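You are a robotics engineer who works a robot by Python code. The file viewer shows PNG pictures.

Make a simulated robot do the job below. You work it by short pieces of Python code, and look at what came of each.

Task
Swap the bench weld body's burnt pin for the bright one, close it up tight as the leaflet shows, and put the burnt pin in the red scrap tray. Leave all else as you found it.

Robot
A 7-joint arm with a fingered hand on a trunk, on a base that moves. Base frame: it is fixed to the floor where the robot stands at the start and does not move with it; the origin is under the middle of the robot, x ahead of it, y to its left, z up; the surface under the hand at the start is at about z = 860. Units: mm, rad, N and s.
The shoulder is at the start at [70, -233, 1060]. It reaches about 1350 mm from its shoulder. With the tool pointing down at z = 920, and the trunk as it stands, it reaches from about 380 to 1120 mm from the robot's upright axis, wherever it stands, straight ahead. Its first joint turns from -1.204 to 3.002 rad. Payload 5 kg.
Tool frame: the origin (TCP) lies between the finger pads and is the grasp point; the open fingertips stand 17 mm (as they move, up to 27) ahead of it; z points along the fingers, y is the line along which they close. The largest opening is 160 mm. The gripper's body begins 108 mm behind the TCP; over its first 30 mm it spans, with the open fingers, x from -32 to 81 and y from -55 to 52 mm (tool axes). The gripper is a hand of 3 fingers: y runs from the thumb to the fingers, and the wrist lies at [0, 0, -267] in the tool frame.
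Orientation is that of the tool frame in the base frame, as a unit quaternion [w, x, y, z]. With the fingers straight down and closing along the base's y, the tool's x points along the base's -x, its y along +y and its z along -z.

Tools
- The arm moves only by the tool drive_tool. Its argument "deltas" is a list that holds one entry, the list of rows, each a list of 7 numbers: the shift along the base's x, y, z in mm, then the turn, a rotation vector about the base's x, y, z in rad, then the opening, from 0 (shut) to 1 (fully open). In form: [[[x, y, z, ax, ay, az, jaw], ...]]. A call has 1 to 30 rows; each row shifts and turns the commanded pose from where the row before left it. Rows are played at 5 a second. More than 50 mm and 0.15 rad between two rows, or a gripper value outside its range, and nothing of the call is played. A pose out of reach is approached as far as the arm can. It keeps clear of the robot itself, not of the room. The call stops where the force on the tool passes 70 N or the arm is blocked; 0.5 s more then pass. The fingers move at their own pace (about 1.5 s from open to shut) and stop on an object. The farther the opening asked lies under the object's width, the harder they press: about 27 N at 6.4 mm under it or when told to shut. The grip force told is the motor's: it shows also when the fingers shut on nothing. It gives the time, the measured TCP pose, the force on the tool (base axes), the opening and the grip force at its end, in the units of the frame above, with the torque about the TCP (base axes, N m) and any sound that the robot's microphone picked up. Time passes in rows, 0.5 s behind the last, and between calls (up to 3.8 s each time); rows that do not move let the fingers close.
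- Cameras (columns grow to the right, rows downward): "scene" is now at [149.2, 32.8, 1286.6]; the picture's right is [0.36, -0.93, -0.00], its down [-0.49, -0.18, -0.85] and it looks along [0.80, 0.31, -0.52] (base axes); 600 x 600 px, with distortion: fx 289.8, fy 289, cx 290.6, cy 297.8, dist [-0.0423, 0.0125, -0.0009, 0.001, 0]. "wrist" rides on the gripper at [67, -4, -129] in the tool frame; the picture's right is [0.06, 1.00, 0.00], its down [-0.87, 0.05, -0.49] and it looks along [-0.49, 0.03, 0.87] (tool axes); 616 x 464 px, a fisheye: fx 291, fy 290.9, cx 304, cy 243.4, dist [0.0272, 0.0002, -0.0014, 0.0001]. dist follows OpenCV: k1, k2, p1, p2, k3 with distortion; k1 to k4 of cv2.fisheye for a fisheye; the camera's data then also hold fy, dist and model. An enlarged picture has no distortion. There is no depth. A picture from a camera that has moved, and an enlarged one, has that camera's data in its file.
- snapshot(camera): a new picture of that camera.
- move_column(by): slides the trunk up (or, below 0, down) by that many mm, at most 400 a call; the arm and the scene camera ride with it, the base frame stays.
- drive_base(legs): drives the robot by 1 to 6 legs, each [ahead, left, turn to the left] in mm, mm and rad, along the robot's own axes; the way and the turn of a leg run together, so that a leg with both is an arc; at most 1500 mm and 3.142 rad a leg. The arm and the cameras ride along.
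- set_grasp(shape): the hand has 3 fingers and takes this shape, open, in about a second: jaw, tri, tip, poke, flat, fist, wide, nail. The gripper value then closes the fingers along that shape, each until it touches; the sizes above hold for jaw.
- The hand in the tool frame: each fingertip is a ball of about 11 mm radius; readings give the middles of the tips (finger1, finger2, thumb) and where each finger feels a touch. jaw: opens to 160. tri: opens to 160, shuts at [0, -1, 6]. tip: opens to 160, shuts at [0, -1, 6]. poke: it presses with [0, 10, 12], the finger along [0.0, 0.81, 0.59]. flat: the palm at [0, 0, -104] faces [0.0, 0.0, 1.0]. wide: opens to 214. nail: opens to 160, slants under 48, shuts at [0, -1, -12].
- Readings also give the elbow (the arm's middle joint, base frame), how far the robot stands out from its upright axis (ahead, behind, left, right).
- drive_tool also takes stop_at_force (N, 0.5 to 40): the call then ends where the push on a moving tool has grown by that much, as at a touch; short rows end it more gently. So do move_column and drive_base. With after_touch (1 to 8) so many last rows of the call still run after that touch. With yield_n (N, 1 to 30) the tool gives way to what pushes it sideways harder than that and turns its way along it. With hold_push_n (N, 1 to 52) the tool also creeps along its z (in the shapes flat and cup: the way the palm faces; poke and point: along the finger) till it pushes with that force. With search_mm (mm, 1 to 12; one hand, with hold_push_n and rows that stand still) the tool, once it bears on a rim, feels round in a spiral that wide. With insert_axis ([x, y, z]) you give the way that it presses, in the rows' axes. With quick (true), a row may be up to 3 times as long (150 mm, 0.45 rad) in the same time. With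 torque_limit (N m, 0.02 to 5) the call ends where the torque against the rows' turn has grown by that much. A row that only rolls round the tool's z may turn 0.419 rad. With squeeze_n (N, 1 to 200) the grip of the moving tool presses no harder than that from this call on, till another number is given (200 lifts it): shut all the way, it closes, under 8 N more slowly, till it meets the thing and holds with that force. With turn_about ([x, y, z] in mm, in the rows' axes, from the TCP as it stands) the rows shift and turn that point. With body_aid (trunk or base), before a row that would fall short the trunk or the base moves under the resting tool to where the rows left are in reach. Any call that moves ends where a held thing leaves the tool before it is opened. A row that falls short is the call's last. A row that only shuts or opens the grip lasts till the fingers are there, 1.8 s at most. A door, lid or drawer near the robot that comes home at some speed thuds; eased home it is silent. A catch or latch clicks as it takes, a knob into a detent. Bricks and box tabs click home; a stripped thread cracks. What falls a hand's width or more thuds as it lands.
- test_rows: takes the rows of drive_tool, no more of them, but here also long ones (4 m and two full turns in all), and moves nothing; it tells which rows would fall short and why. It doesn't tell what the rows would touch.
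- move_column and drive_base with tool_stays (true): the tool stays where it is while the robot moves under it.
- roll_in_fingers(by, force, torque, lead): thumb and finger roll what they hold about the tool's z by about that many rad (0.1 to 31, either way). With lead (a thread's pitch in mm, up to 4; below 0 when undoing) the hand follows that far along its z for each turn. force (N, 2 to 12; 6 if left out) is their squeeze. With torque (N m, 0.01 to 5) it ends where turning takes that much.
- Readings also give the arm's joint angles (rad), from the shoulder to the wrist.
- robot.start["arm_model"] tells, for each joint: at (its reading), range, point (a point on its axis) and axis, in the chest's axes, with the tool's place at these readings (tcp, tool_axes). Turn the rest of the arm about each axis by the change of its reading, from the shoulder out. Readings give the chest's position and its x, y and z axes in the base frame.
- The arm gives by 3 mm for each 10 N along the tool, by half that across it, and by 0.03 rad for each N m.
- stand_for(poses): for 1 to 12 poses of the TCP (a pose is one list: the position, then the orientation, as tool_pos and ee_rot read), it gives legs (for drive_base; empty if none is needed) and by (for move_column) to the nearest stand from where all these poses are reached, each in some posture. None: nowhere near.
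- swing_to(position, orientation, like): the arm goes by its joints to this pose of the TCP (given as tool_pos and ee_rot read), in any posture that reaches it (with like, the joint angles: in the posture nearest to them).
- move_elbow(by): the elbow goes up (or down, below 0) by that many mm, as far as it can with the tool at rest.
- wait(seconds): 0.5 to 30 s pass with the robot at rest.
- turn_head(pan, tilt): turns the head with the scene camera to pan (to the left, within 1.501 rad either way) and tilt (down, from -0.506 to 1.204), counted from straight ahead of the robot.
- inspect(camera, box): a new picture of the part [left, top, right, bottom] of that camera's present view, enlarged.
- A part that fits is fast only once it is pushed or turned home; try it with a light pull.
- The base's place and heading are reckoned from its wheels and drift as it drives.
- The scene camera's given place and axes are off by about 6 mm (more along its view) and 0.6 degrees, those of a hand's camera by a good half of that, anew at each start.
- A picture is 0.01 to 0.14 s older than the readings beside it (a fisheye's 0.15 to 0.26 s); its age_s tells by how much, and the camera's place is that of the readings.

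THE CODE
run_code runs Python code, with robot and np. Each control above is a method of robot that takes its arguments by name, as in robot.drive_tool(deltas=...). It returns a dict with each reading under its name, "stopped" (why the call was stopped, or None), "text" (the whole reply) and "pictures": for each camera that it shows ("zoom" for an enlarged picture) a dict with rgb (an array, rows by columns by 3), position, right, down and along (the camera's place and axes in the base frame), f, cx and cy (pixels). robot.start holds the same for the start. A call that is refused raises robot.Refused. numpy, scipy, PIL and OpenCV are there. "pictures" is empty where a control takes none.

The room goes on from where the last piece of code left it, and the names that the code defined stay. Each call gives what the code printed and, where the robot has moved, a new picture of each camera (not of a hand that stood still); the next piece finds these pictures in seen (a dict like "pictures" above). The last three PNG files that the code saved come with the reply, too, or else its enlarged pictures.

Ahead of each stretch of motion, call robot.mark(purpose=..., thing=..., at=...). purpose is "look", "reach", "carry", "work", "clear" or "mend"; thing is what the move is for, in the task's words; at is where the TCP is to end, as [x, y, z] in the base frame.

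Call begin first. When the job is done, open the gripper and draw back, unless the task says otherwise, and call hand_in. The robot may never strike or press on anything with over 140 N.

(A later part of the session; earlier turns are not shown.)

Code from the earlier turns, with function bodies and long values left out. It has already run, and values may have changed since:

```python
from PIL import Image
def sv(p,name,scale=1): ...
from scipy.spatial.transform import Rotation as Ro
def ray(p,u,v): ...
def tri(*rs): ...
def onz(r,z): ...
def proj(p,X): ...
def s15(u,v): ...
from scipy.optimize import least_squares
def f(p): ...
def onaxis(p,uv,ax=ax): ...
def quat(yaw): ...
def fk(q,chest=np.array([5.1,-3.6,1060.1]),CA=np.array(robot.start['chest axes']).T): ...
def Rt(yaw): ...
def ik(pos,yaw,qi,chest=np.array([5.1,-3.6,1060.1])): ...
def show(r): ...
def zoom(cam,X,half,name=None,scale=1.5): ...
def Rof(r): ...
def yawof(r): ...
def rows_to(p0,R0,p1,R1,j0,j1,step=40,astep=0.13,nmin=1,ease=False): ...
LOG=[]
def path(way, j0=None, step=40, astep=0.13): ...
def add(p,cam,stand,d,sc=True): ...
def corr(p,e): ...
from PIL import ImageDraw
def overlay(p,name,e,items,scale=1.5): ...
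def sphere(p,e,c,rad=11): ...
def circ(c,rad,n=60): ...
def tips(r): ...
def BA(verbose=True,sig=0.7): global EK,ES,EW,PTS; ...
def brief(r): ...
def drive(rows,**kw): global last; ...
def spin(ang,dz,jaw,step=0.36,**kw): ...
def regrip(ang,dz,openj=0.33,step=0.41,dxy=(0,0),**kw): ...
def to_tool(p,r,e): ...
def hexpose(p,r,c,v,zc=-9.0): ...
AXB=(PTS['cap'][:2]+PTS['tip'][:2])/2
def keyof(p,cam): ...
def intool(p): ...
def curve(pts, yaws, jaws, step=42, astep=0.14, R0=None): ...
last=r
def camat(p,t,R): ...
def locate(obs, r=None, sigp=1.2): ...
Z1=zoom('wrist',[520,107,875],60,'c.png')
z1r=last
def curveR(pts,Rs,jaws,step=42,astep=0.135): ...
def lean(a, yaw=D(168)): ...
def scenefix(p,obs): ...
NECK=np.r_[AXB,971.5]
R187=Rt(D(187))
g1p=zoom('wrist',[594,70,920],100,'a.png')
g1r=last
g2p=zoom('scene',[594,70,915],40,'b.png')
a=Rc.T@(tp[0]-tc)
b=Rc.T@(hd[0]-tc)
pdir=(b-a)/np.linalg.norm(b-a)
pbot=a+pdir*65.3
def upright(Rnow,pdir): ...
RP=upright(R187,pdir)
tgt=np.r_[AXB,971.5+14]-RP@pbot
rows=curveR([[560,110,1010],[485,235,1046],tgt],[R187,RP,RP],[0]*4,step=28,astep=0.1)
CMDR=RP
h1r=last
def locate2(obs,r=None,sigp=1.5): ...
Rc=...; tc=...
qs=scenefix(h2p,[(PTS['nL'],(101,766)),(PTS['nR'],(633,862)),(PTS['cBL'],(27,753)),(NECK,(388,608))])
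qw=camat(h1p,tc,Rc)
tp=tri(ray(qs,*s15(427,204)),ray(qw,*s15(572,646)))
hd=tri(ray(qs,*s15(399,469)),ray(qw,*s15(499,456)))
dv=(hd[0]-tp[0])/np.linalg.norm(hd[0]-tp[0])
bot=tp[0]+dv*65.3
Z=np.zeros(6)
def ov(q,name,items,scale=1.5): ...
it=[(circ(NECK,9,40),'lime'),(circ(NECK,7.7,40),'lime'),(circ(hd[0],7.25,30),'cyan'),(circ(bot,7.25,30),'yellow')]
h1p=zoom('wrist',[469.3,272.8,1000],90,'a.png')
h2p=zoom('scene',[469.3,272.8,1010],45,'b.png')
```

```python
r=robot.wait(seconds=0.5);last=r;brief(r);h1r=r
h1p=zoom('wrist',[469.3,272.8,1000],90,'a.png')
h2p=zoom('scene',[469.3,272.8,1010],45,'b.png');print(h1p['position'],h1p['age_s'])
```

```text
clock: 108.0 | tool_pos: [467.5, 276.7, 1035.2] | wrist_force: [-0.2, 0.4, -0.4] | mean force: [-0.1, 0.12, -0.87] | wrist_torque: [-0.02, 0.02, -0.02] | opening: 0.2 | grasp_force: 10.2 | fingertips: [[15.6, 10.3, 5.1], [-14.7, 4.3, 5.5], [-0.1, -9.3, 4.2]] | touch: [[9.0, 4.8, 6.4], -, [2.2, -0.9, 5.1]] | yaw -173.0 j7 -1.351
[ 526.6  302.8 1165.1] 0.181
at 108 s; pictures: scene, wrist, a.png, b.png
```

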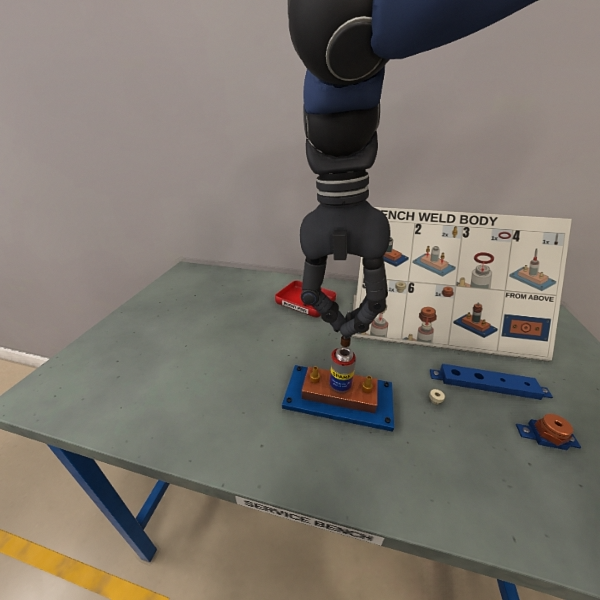

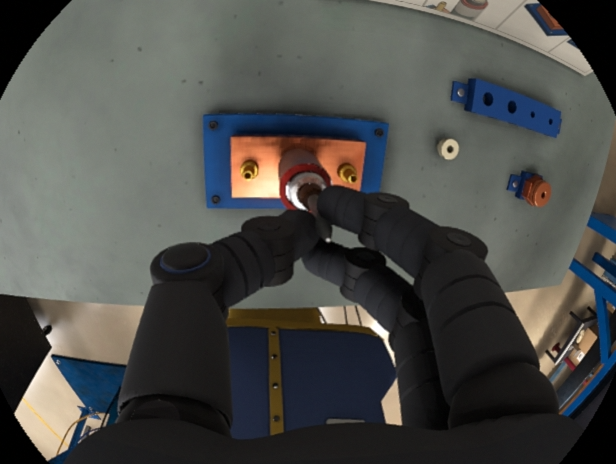

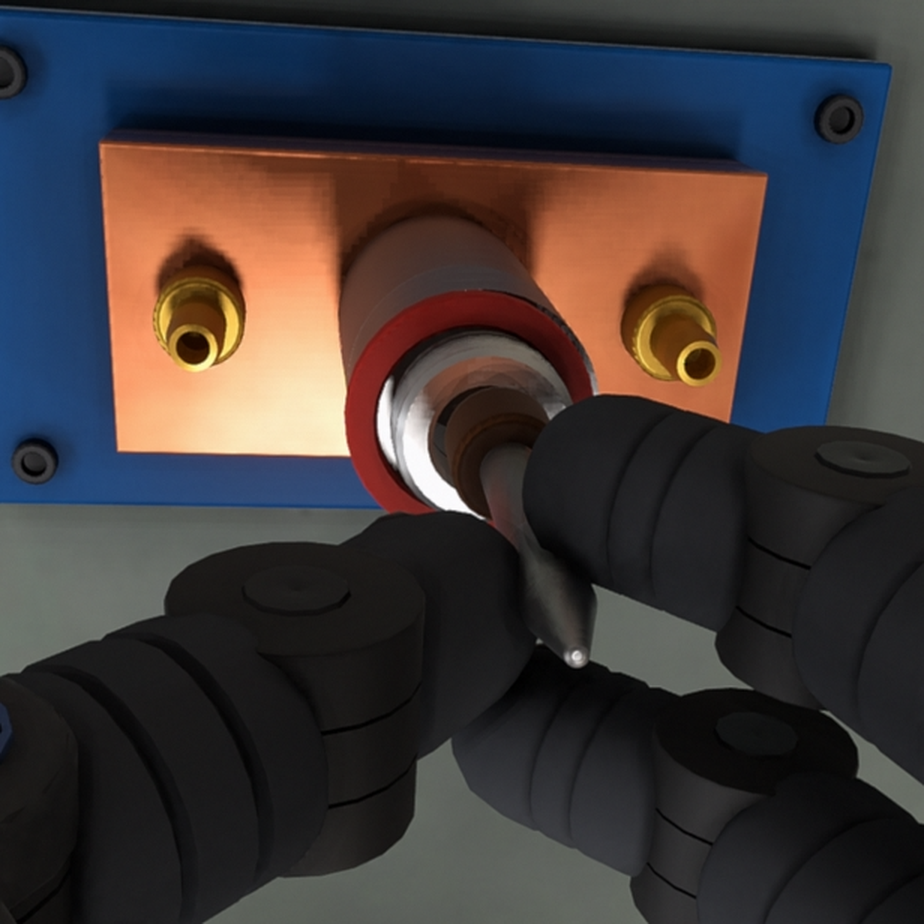

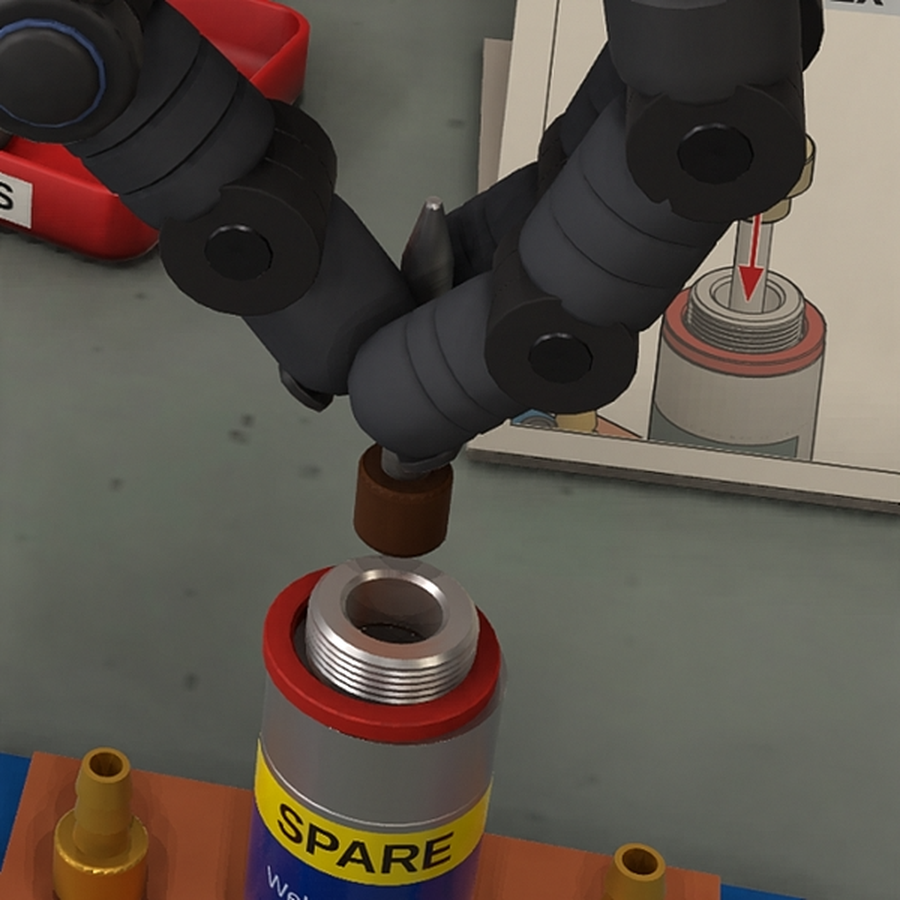

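```python
tc,Rc=locate2([(h1p,PTS['nL'],(191,348)),(h1p,PTS['nR'],(699,363)),(h1p,PTS['cBL'],(100,143)),(h1p,PTS['cBR'],(767,174)),(h1p,PTS['cFL'],(118,451)),(h1p,PTS['bBR'],(839,118))],r=h1r)
qs=scenefix(h2p,[(PTS['nL'],(108,765)),(PTS['nR'],(640,861)),(PTS['cBL'],(35,752)),(NECK,(394,607))])
qw=camat(h1p,tc,Rc)
tp=tri(ray(qs,*s15(434,202)),ray(qw,*s15(577,657)));hd=tri(ray(qs,*s15(405,468)),ray(qw,*s15(505,466)));print(tp,hd)
dv=(hd[0]-tp[0])/np.linalg.norm(hd[0]-tp[0]);bot=tp[0]+dv*65.3;print(dv,bot,NECK)
d=NECK+[0,0,3]-bot;print(d)
k=np.cross(dv,[0,0,-1.]);print('turn',k)
if np.hypot(d[0],d[1])<7 and tp[1][0]<0.8:
    robot.mark(purpose='carry',thing='bright pin',at=[463,276,994])
    r=drive([[d[0]/2,d[1]/2,d[2]*0.3,*(k/2),0],[d[0]/2,d[1]/2,d[2]*0.4,*(k/2),0],[0,0,d[2]*0.3,0,0,0,0],[0,0,0,0,0,0,0]],turn_about=[float(x) for x in bot-tc])
    CMDR=Ro.from_rotvec(k).as_matrix()@CMDR
    i1=zoom('wrist',[469.3,272.8,990],90,'a.png');i1r=last
    i2=zoom('scene',[469.3,272.8,1000],45,'b.png')
```

```text
tcp [ 467.52  276.98 1035.8 ] read [ 467.5  276.7 1035.2] rot [ 0.03  0.49 -1.03] res [ 0.47  0.4  -0.87 -0.57 -0.05 -1.49 -0.21  0.02  0.09  1.32  0.58  0.52]
scene res [-0.99 -0.24  0.46  0.14 -0.17  0.34  0.62 -0.24]
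(array([ 472.55,  274.75, 1049.55]), [0.67, 0.67]) (array([473.72, 274.3 , 996.94]), [0.36, 0.36])
[ 0.02 -0.01 -1.  ] [474.   274.2  984.26] [469.24 272.81 971.5 ]
[-4.76 -1.38 -9.76]
turn [0.01 0.02 0.  ]
clock: 109.1 | tool_pos: [461.3, 275.6, 1024.8] | wrist_force: [-0.2, 0.0, -0.2] | wrist_torque: [0.03, -0.01, 0.01] | opening: 0.2 | grasp_force: 9.7 | fingertips: [[15.6, 10.3, 5.1], [-14.7, 4.3, 5.5], [-0.1, -9.3, 4.2]] | touch: [[9.8, 5.3, 6.2], -, [2.5, -0.7, 5.3]] | joints allow a turn about the tool's z of: [4.363, -1.745] | yaw -172.9 j7 -1.333
at 109 s; pictures: scene, wrist, a.png, b.png
```

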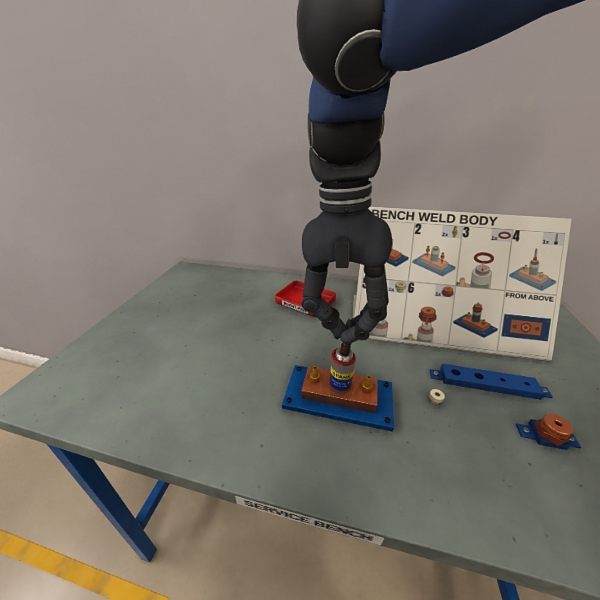

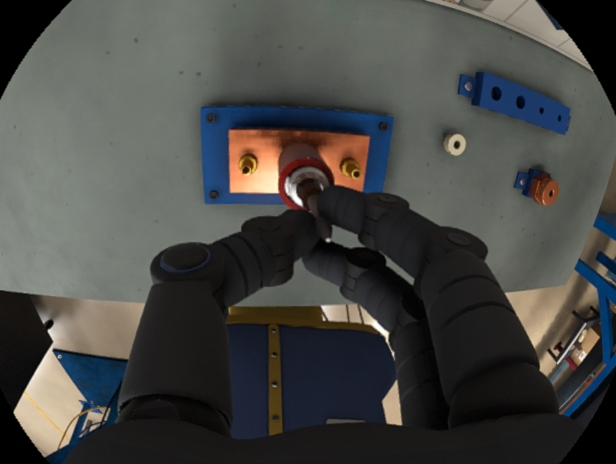

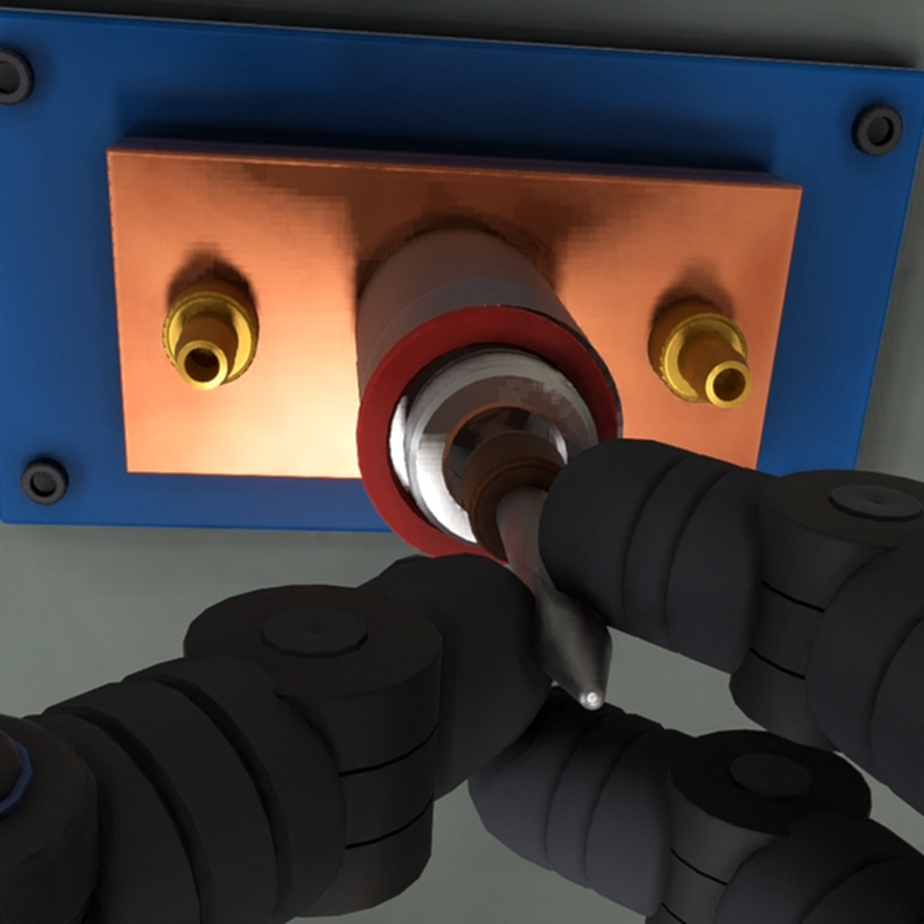

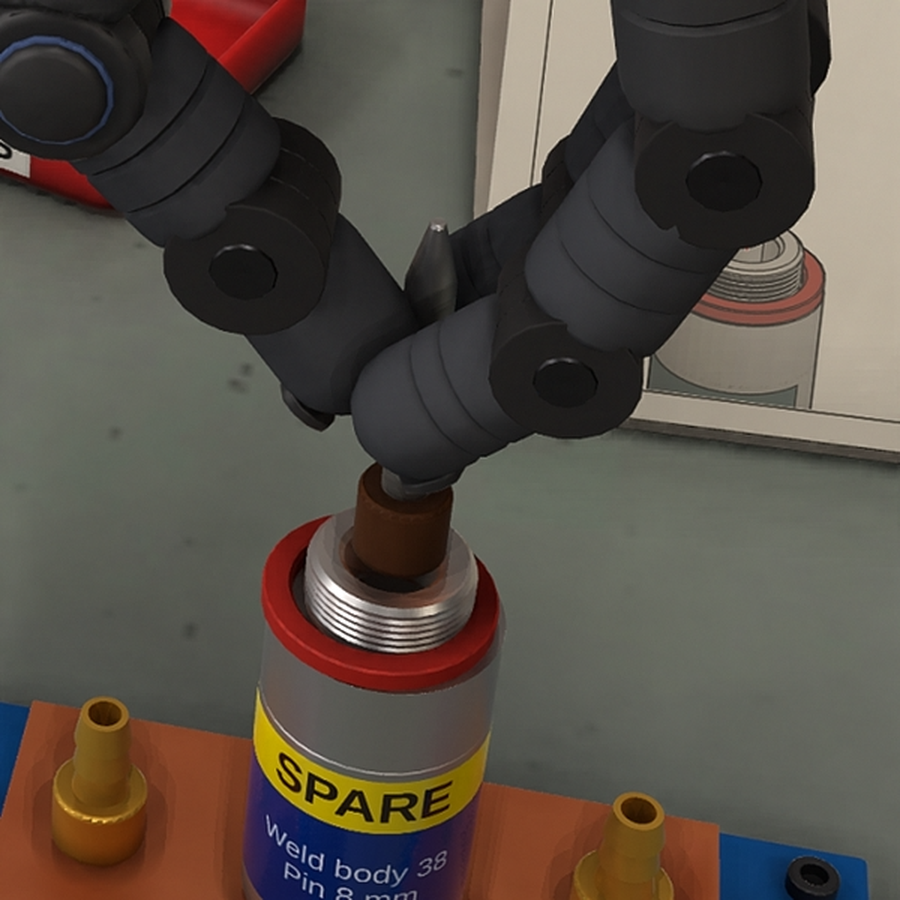

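```python
tc,Rc=locate2([(i1,PTS['nL'],(202,364)),(i1,PTS['nR'],(728,384)),(i1,PTS['cBL'],(107,151)),(i1,PTS['cBR'],(802,187)),(i1,PTS['cFL'],(128,471)),(i1,PTS['bBR'],(878,130))],r=i1r)
qs=scenefix(i2,[(PTS['nL'],(107,714)),(PTS['nR'],(639,810)),(PTS['cBL'],(34,701)),(PTS['bBR'],(813,875))])
qw=camat(i1,tc,Rc)
tp=tri(ray(qs,*s15(439,226)),ray(qw,*s15(592,699)));hd=tri(ray(qs,*s15(406,489)),ray(qw,*s15(520,509)));print(tp,hd)
dv=(hd[0]-tp[0])/np.linalg.norm(hd[0]-tp[0]);bot=tp[0]+dv*65.3;print(dv,bot,NECK)
it=[(circ(NECK,8.7,40),'lime'),(circ(hd[0],7.25,30),'cyan'),(circ(bot,7.25,30),'yellow')]
def crop(q,name,items,c,half=70,sc=6):
    u,v=proj(q,c);u0,v0=int(u-half),int(v-half)
    im=Image.fromarray(np.clip((q['rgb']/255.)**0.7*255,0,255).astype('uint8')).crop((u0,v0,u0+2*half,v0+2*half)).resize((2*half*sc,2*half*sc),Image.LANCZOS);d=ImageDraw.Draw(im)
    for pts,col in items:
        for X in pts:
            a,b=(proj(q,X)-[u0,v0]+.5)*sc-.5;d.ellipse([a-1.5,b-1.5,a+1.5,b+1.5],fill=col)
    im.save(name)
crop(qw,'a.png',it,NECK);crop(qs,'b.png',it,NECK+[0,0,3])
```

```text
tcp [ 463.04  274.52 1026.92] read [ 461.3  275.6 1024.8] rot [-0.69 -1.29  1.31] res [-0.52  1.2  -0.36 -0.56  0.71 -1.87 -0.2  -0.06  0.26  1.48  0.38 -0.15]
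scene res [-0.88 -0.51  0.59 -0.41 -0.07  0.16  0.28  0.75]
(array([ 467.8 ,  271.85, 1039.44]), [0.6, 0.6]) (array([468.16, 271.97, 986.89]), [0.19, 0.19])
[ 0.01  0.   -1.  ] [468.25 272.   974.14] [469.24 272.81 971.5 ]
at 109 s; pictures: a.png, b.png
```

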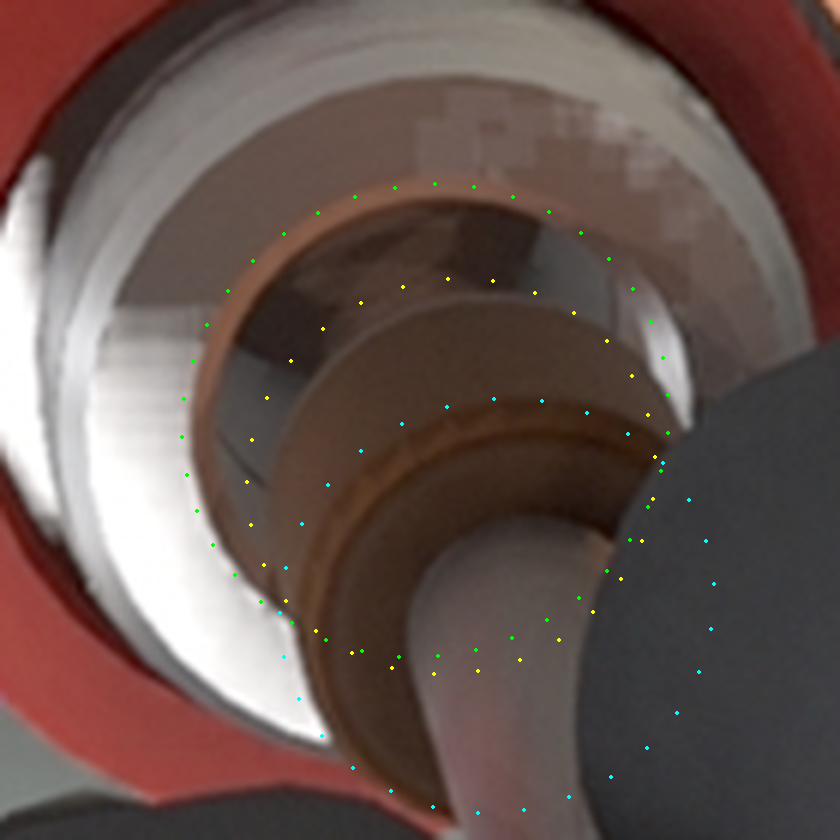

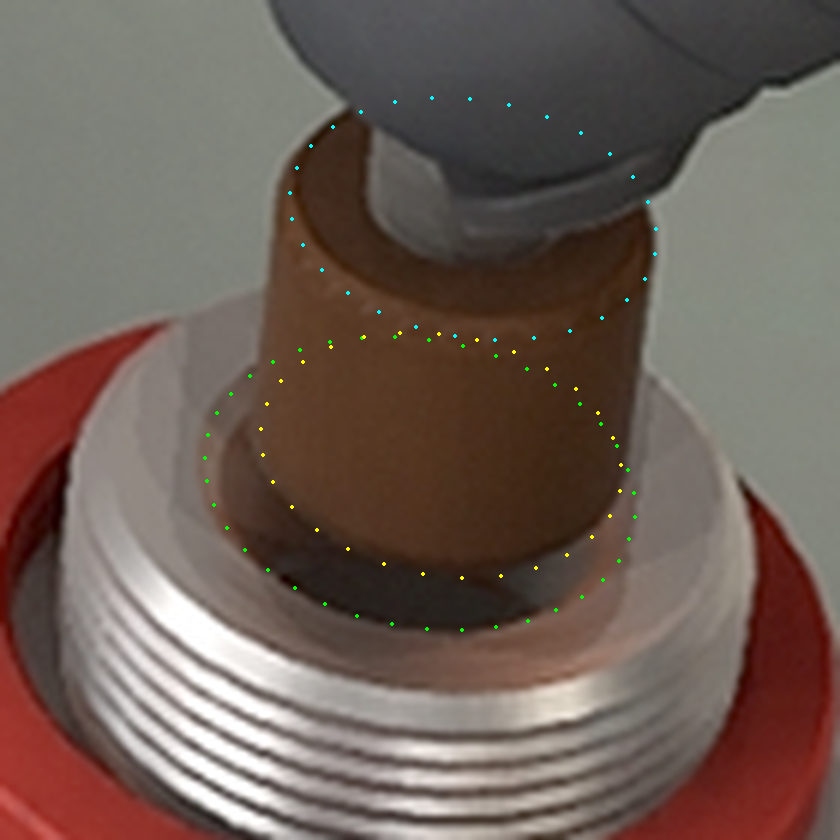

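```python
robot.mark(purpose='carry',thing='bright pin',at=[463.5,276,994])
r=drive([[1.0,0.9,-0.5,0,0,0,0],[0,0,-1.5,0,0,0,0],[0,0,-2,0,0,0,0],[0,0,-3,0,0,0,0]]+[[0,0,-4,0,0,0,0]]*5+[[0,0,-2,0,0,0,0]]*4,stop_at_force=2.5)
j1=zoom('wrist',[469.3,272.8,990],90,'a.png');j1r=last
j2=zoom('scene',[469.3,272.8,990],45,'b.png')
```

```text
clock: 112.4 | tool_pos: [463.4, 275.7, 993.0] | wrist_force: [-0.4, -0.1, 0.2] | wrist_torque: [-0.01, 0.0, 0.01] | opening: 0.2 | grasp_force: 10.3 | fingertips: [[15.6, 10.3, 5.1], [-14.7, 4.3, 5.5], [-0.1, -9.3, 4.2]] | touch: [[9.1, 5.0, 6.2], -, [2.0, -0.7, 5.0]] | joints allow a turn about the tool's z of: [4.363, -1.745] | stopped in row 13: the force on the tool changed by as much as was asked; the commanded pose now lies on the row's line, as far along as the tool got | yaw -172.9 j7 -1.297
at 112 s; pictures: scene, wrist, a.png, b.png
```

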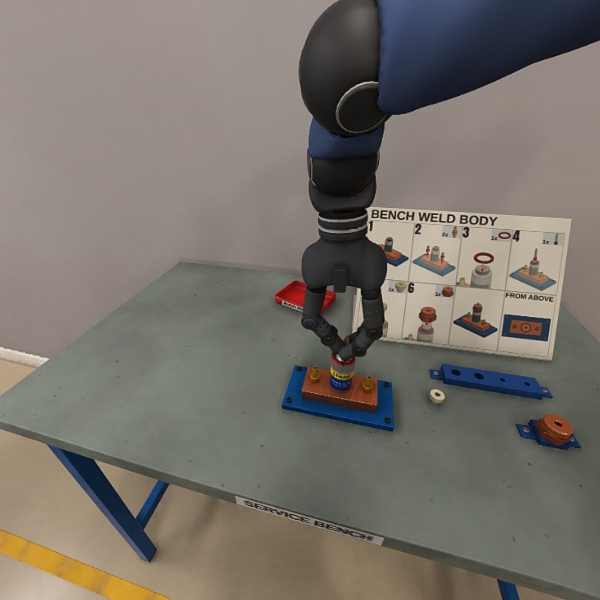

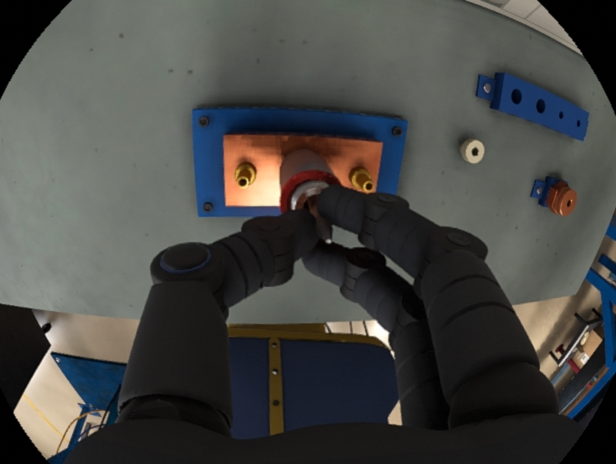

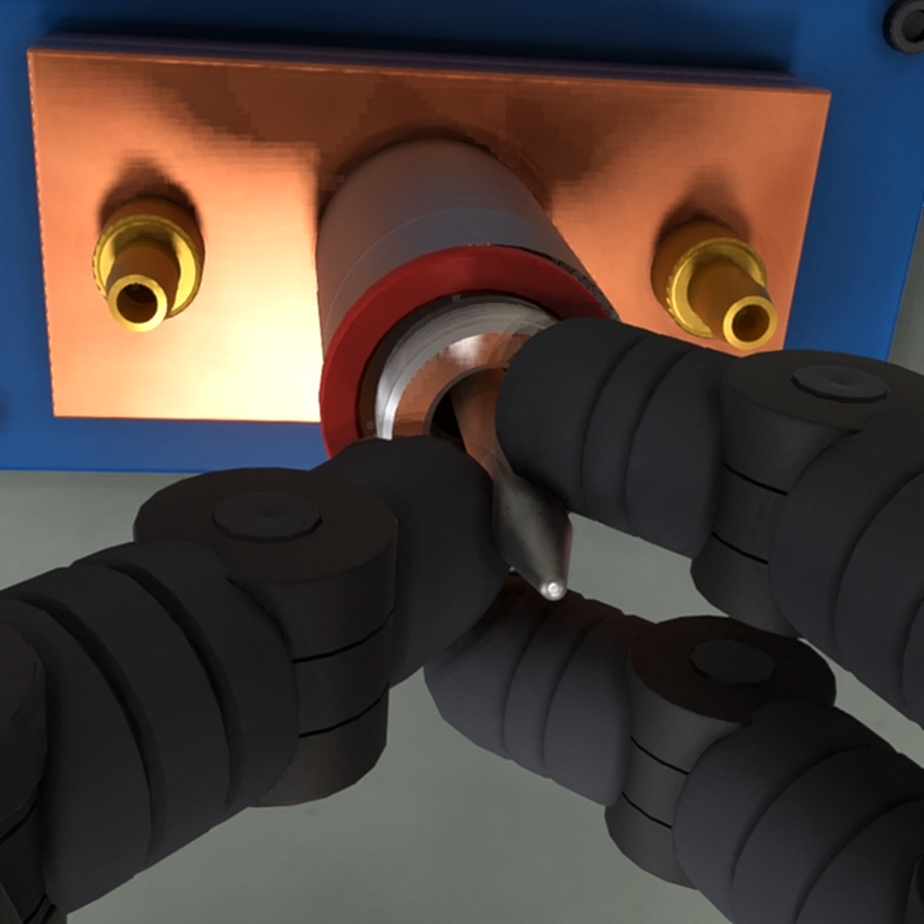

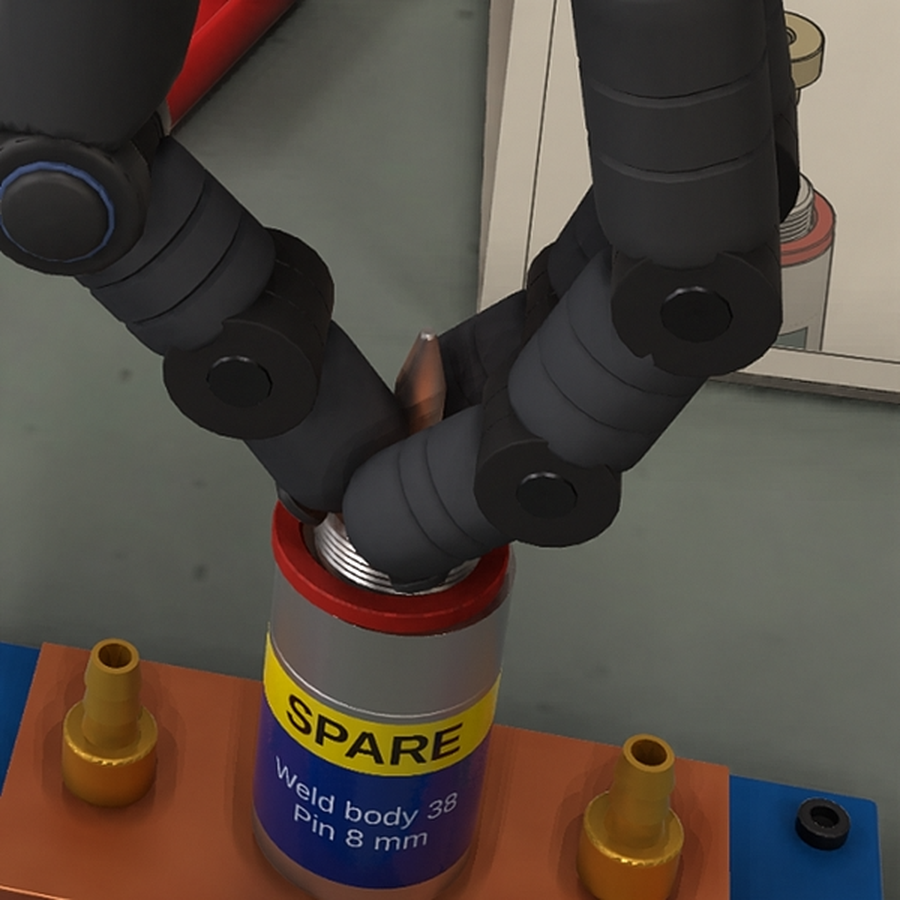

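```python
qs=scenefix(g2p,[(PTS['h1'],(302,569)),(PTS['h2'],(560,613)),(PTS['h3'],(828,657)),(PTS['rv1'],(84,573))])
sl=tri(ray(qs,*s15(100,810)),ray(camat(Z1,z1r['tool_pos'],Rof(z1r)),*s15(553,479)));print(sl);SLV=sl[0]
robot.mark(purpose='clear',thing='bright pin',at=[464,276,1035])
r=drive([[0,0,0,0,0,0,0.13],[0,0,0,0,0,0,0.13],[0,0,14,0,0,0,0.14],[0,0,26,0,0,0,0.16]])
k2=zoom('scene',[469.3,272.8,990],40,'c.png')
SOFF=np.array([0,3.0,0]);tgt=np.r_[SLV[:2],905]-R187@SOFF
robot.mark(purpose='reach',thing='pale sleeve',at=[float(tgt[0]),float(tgt[1]),880])
r=drive(curveR([[485,210,1030],[515,120,960],tgt],[R187,R187,R187],[0.16,0.2,0.21,0.21],step=36)+[[0,0,0,0,0,0,0.21]]);CMDR=R187
k1p=zoom('wrist',SLV,90,'a.png');k1r=last
k2p=zoom('scene',SLV+[0,0,10],40,'b.png')
```

```text
scene res [ 0.78  1.08  0.42 -0.45 -0.8  -0.22 -0.39 -0.35]
(array([521.65, 106.85, 877.69]), [0.29, 0.29])
clock: 114.7 | tool_pos: [463.1, 276.0, 1032.4] | wrist_force: [-0.5, -0.3, 0.0] | wrist_torque: [0.01, 0.0, -0.02] | opening: 25.6 | grasp_force: 0.0 | fingertips: [[14.9, 22.0, 6.7], [-14.9, 22.8, 6.0], [-0.3, -23.4, 4.6]] | joints allow a turn about the tool's z of: [4.363, -1.745] | yaw -172.9 j7 -1.346
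clock: 116.8 | tool_pos: [518.7, 108.9, 905.5] | wrist_force: [0.3, 0.3, 0.4] | wrist_torque: [0.02, 0.0, 0.0] | opening: 33.2 | grasp_force: 0.1 | fingertips: [[15.4, 26.6, 6.4], [-15.0, 26.7, 5.9], [0.1, -27.9, 4.8]] | joints allow a turn about the tool's z of: [4.538, -1.396] | yaw -173.0 j7 -1.545
at 117 s; pictures: scene, wrist, c.png, a.png, b.png
```

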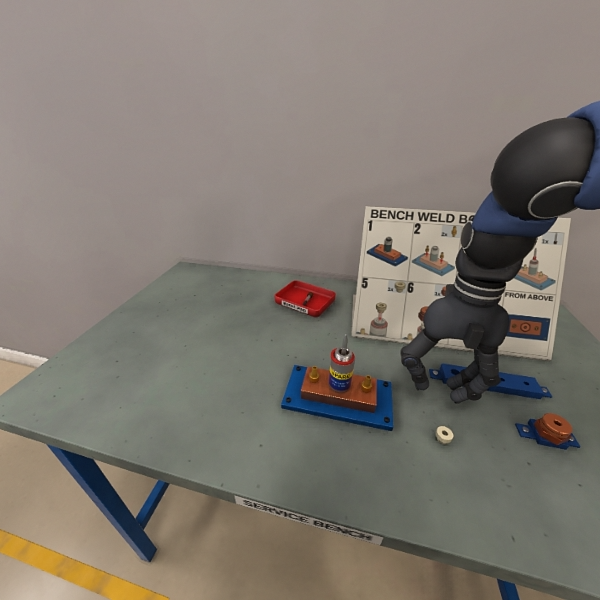

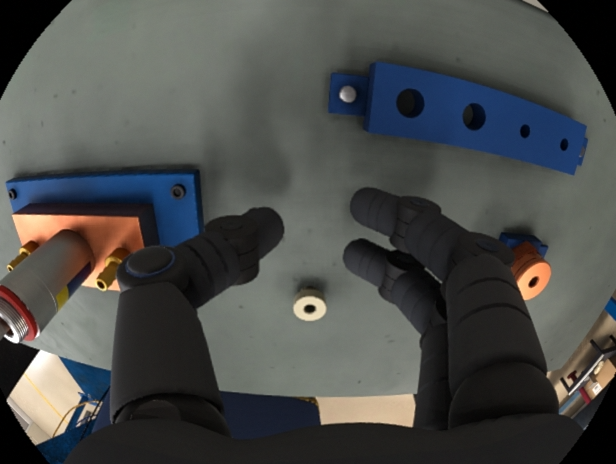

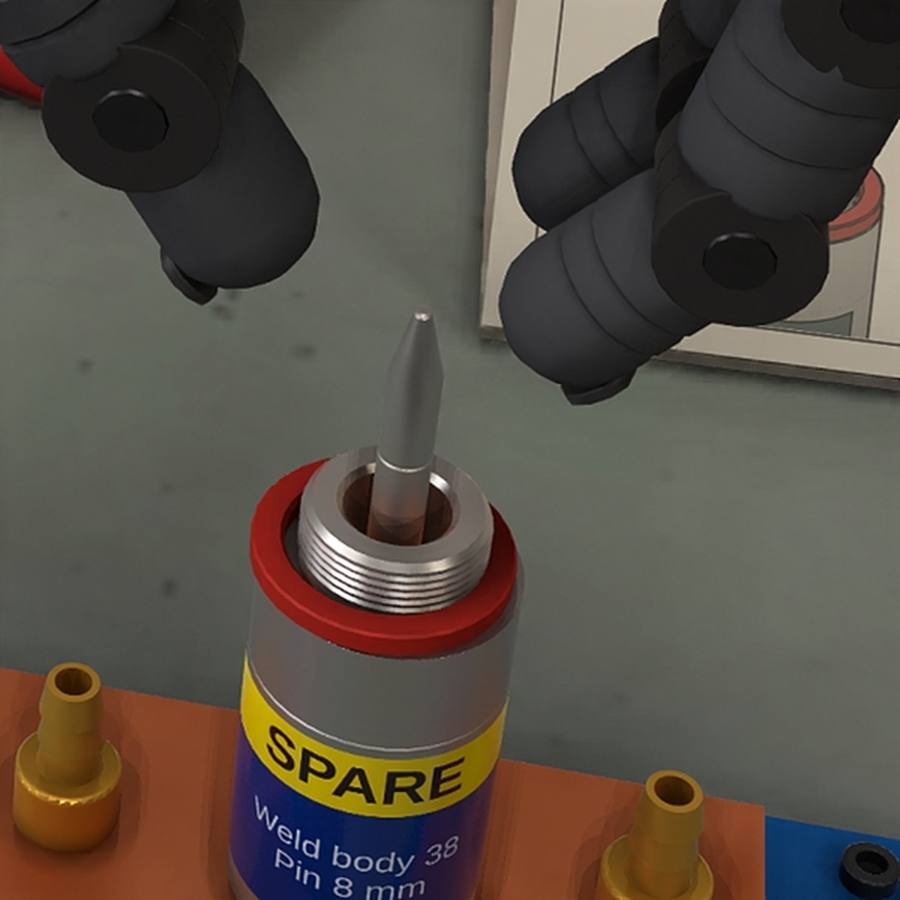

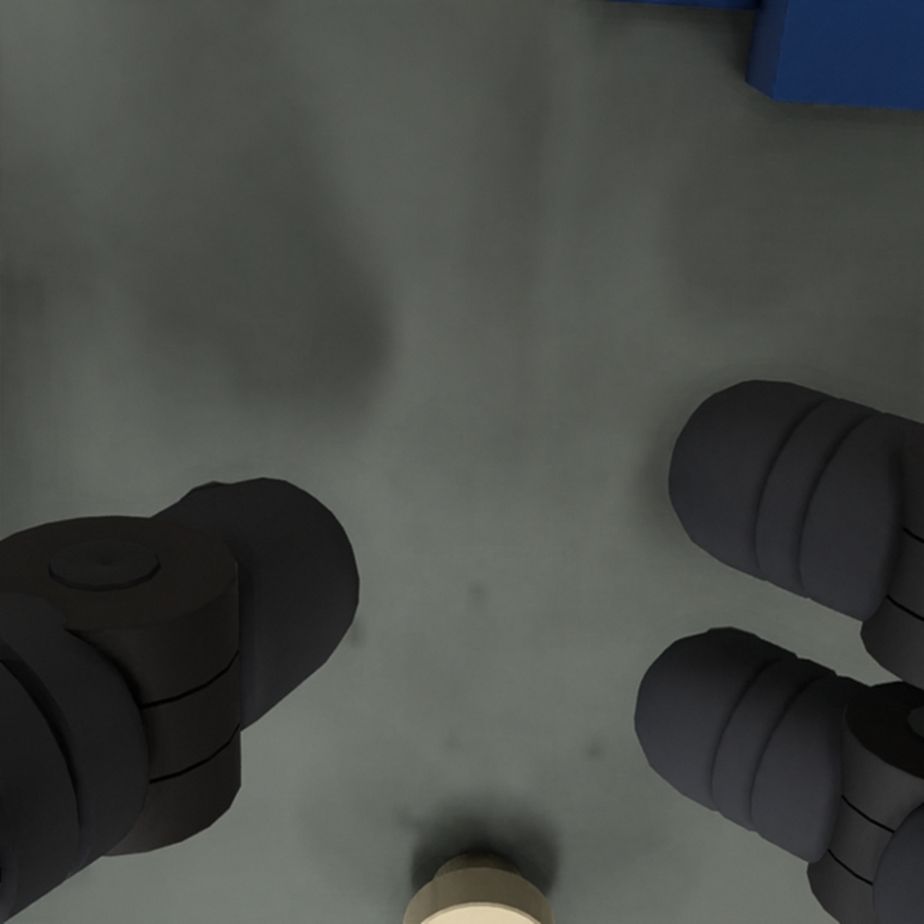

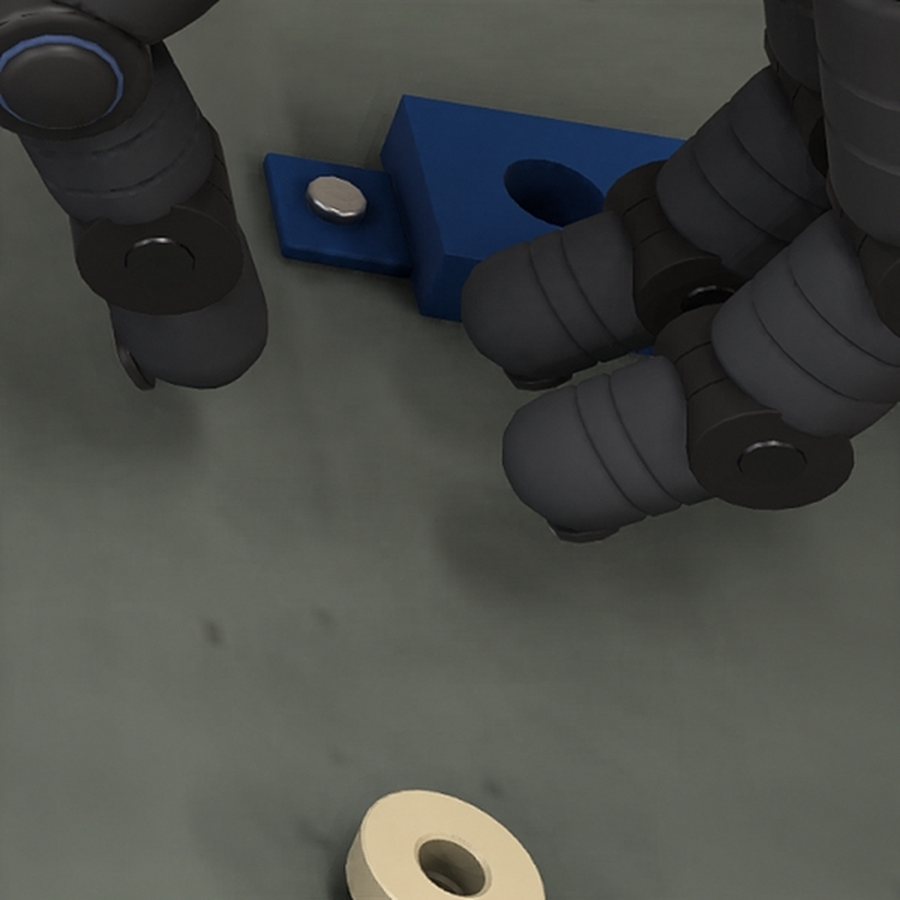

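```python
print(LOG[-1]['text']);print(LOG[-2]['text'])
S0w=seen['wrist'];g=onz(ray(corr(S0w,EW),310,308),877.7);print(g)
m1p=zoom('wrist',g,50,'a.png');m2p=zoom('scene',g,30,'b.png')
m3p=zoom('wrist',[596,50,875],90,'c.png')
```

```text
clock: 116.8
tool_pos: [518.7, 108.9, 905.5]
ee_rot: [-0.001, 0.998, 0.061, 0.001]
wrist_force: [0.3, 0.3, 0.4]
wrist_torque: [0.02, 0.0, 0.0]
opening: 33.2
grasp_force: 0.1
shape: tip
fingertips: [[15.4, 26.6, 6.4], [-15.0, 26.7, 5.9], [0.1, -27.9, 4.8]]
joint angles: [2.374, 0.529, -2.025, 2.293, -1.108, 0.497, -1.545]
elbow: [404.5, -288.8, 1406.6]
joints allow a turn about the tool's z of: [4.538, -1.396]
trunk travel left (down, up): [-447.0, 493.0]
robot x, y, heading: [-24.7, 202.4, -0.005]
stands out: [634.0, 280.0, 280.0, 584.0]
chest position: [-21.9, 198.5, 1056.3]
chest axes: [[1.0, -0.0039, -0.0036], [0.004, 1.0, 0.0032], [0.0036, -0.0032, 1.0]]
head pan, tilt: [0.37, 0.546]
clock: 114.7
tool_pos: [463.1, 276.0, 1032.4]
ee_rot: [0.049, 0.997, 0.062, 0.009]
wrist_force: [-0.5, -0.3, 0.0]
wrist_torque: [0.01, 0.0, -0.02]
opening: 25.6
grasp_force: 0.0
shape: tip
fingertips: [[14.9, 22.0, 6.7], [-14.9, 22.8, 6.0], [-0.3, -23.4, 4.6]]
joint angles: [2.52, 0.211, -1.808, 2.115, -1.143, 0.782, -1.346]
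elbow: [374.0, -114.6, 1505.0]
joints allow a turn about the tool's z of: [4.363, -1.745]
trunk travel left (down, up): [-447.0, 493.0]
robot x, y, heading: [-24.7, 202.5, -0.005]
stands out: [574.0, 280.0, 280.0, 405.0]
chest position: [-21.8, 199.5, 1057.1]
chest axes: [[1.0, -0.0038, -0.0035], [0.0038, 1.0, 0.0018], [0.0035, -0.0018, 1.0]]
head pan, tilt: [0.37, 0.546]
[447.68  96.11 877.7 ]
at 117 s; pictures: a.png, b.png, c.png
```

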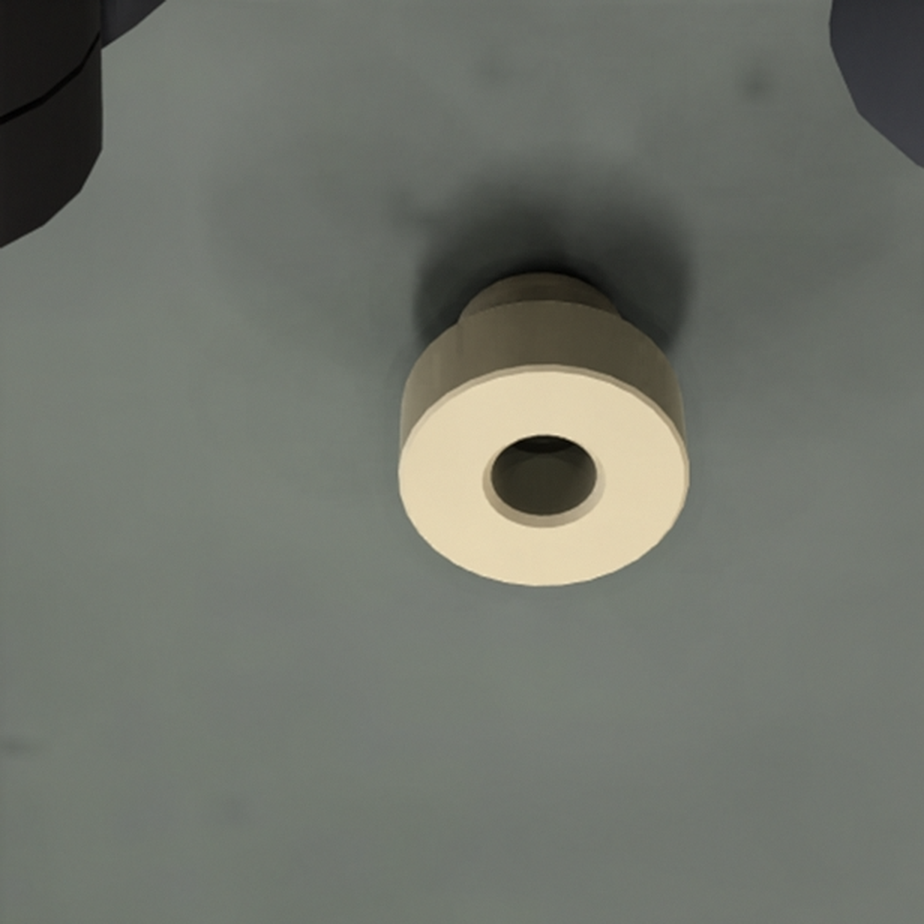

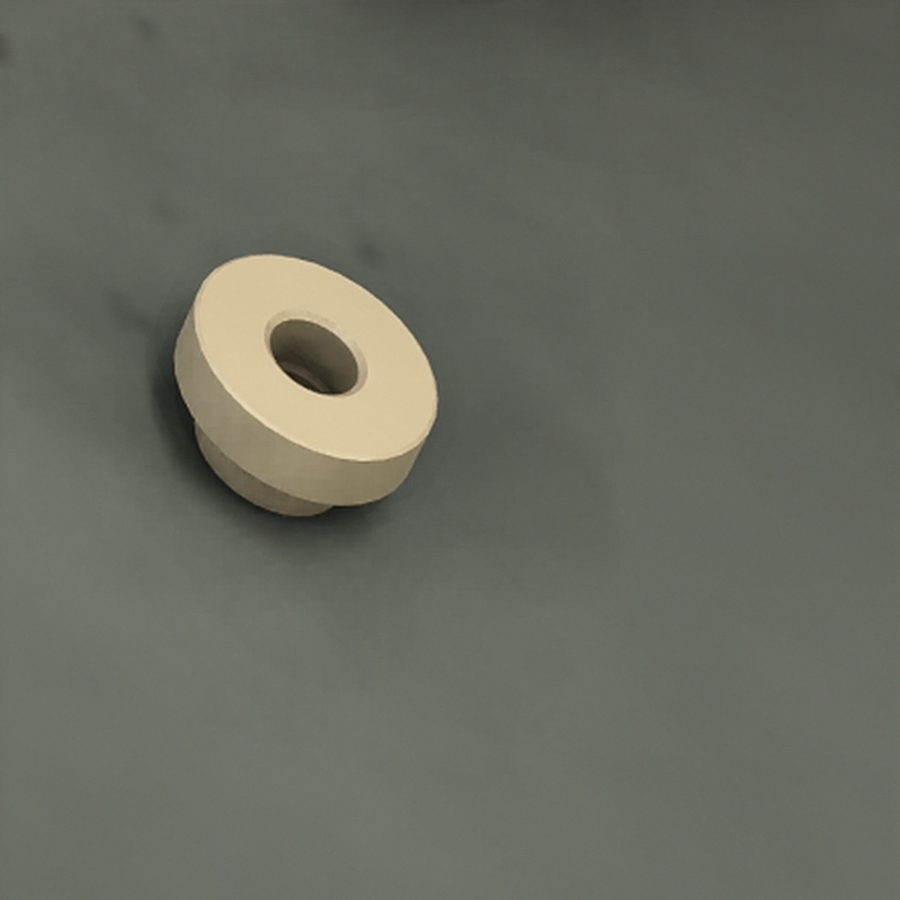

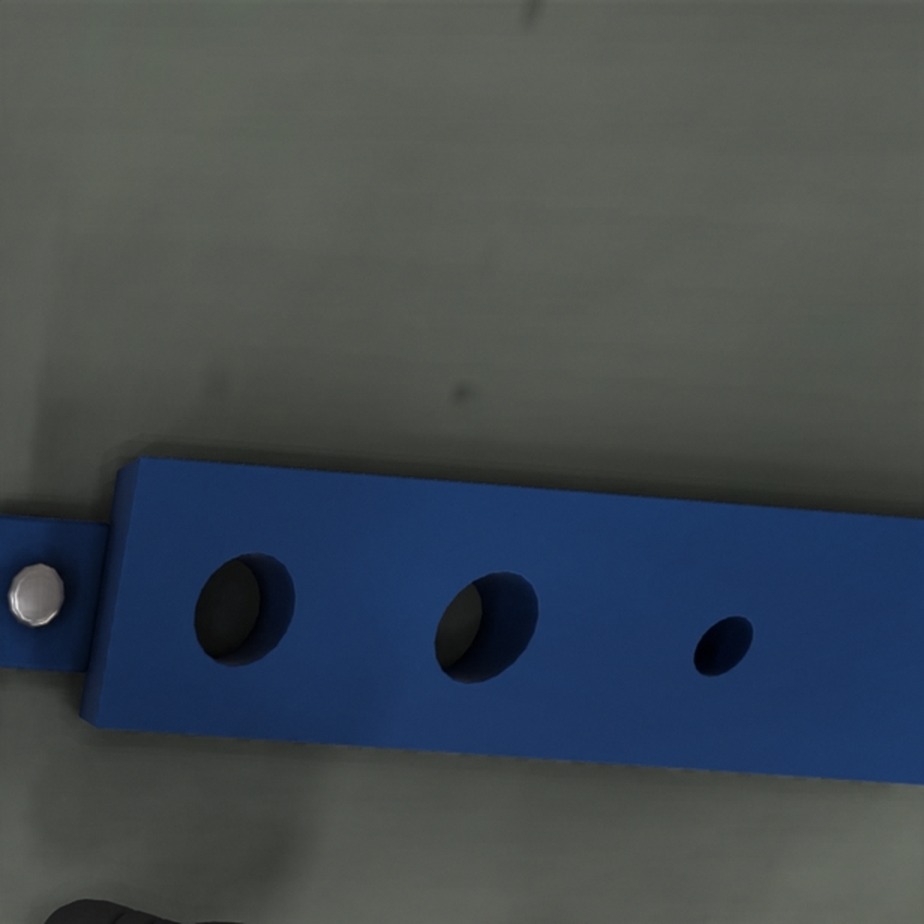

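```python
tc,Rc=locate2([(m3p,PTS['h1'],(245,609)),(m3p,PTS['h2'],(487,627)),(m3p,PTS['h3'],(724,646)),(m3p,PTS['rv1'],(36,595))],r=k1r)
sl=tri(ray(corr(m2p,ES),*s15(316,353)),ray(camat(m1p,tc,Rc),*s15(544,480)));print(sl,onz(ray(camat(m1p,tc,Rc),*s15(544,480)),877.7))
SLV=onz(ray(camat(m1p,tc,Rc),*s15(544,480)),877.7)
tgt=np.r_[SLV[:2],899]-R187@SOFF;d=tgt-tc
robot.mark(purpose='reach',thing='pale sleeve',at=[float(tgt[0]),float(tgt[1]),880])
r=drive([[d[0]*w,d[1]*w,d[2]*z,0,0,0,0.21] for w,z in zip([.3,.4,.24,.06,0],[0,0,.5,.5,0])])
n1p=zoom('wrist',SLV,70,'a.png');n1r=last
n2p=zoom('scene',SLV+[0,0,10],40,'b.png')
```

```text
tcp [519.33 109.56 906.84] read [518.7 108.9 905.5] rot [-0.76 -0.79  1.31] res [-0.11  0.88 -0.15  0.31  0.36 -0.57 -0.17 -0.65]
(array([445.24,  96.99, 877.74]), [0.29, 0.29]) [445.29  97.27 877.7 ]
clock: 117.9 | tool_pos: [445.9, 100.1, 897.1] | wrist_force: [-0.2, -0.2, -0.2] | wrist_torque: [0.0, 0.01, 0.02] | opening: 33.2 | grasp_force: 0.1 | fingertips: [[15.4, 26.6, 6.4], [-15.0, 26.7, 5.9], [0.1, -27.9, 4.8]] | joints allow a turn about the tool's z of: [4.363, -1.571] | yaw -173.0 j7 -1.393
at 118 s; pictures: scene, wrist, a.png, b.png
```

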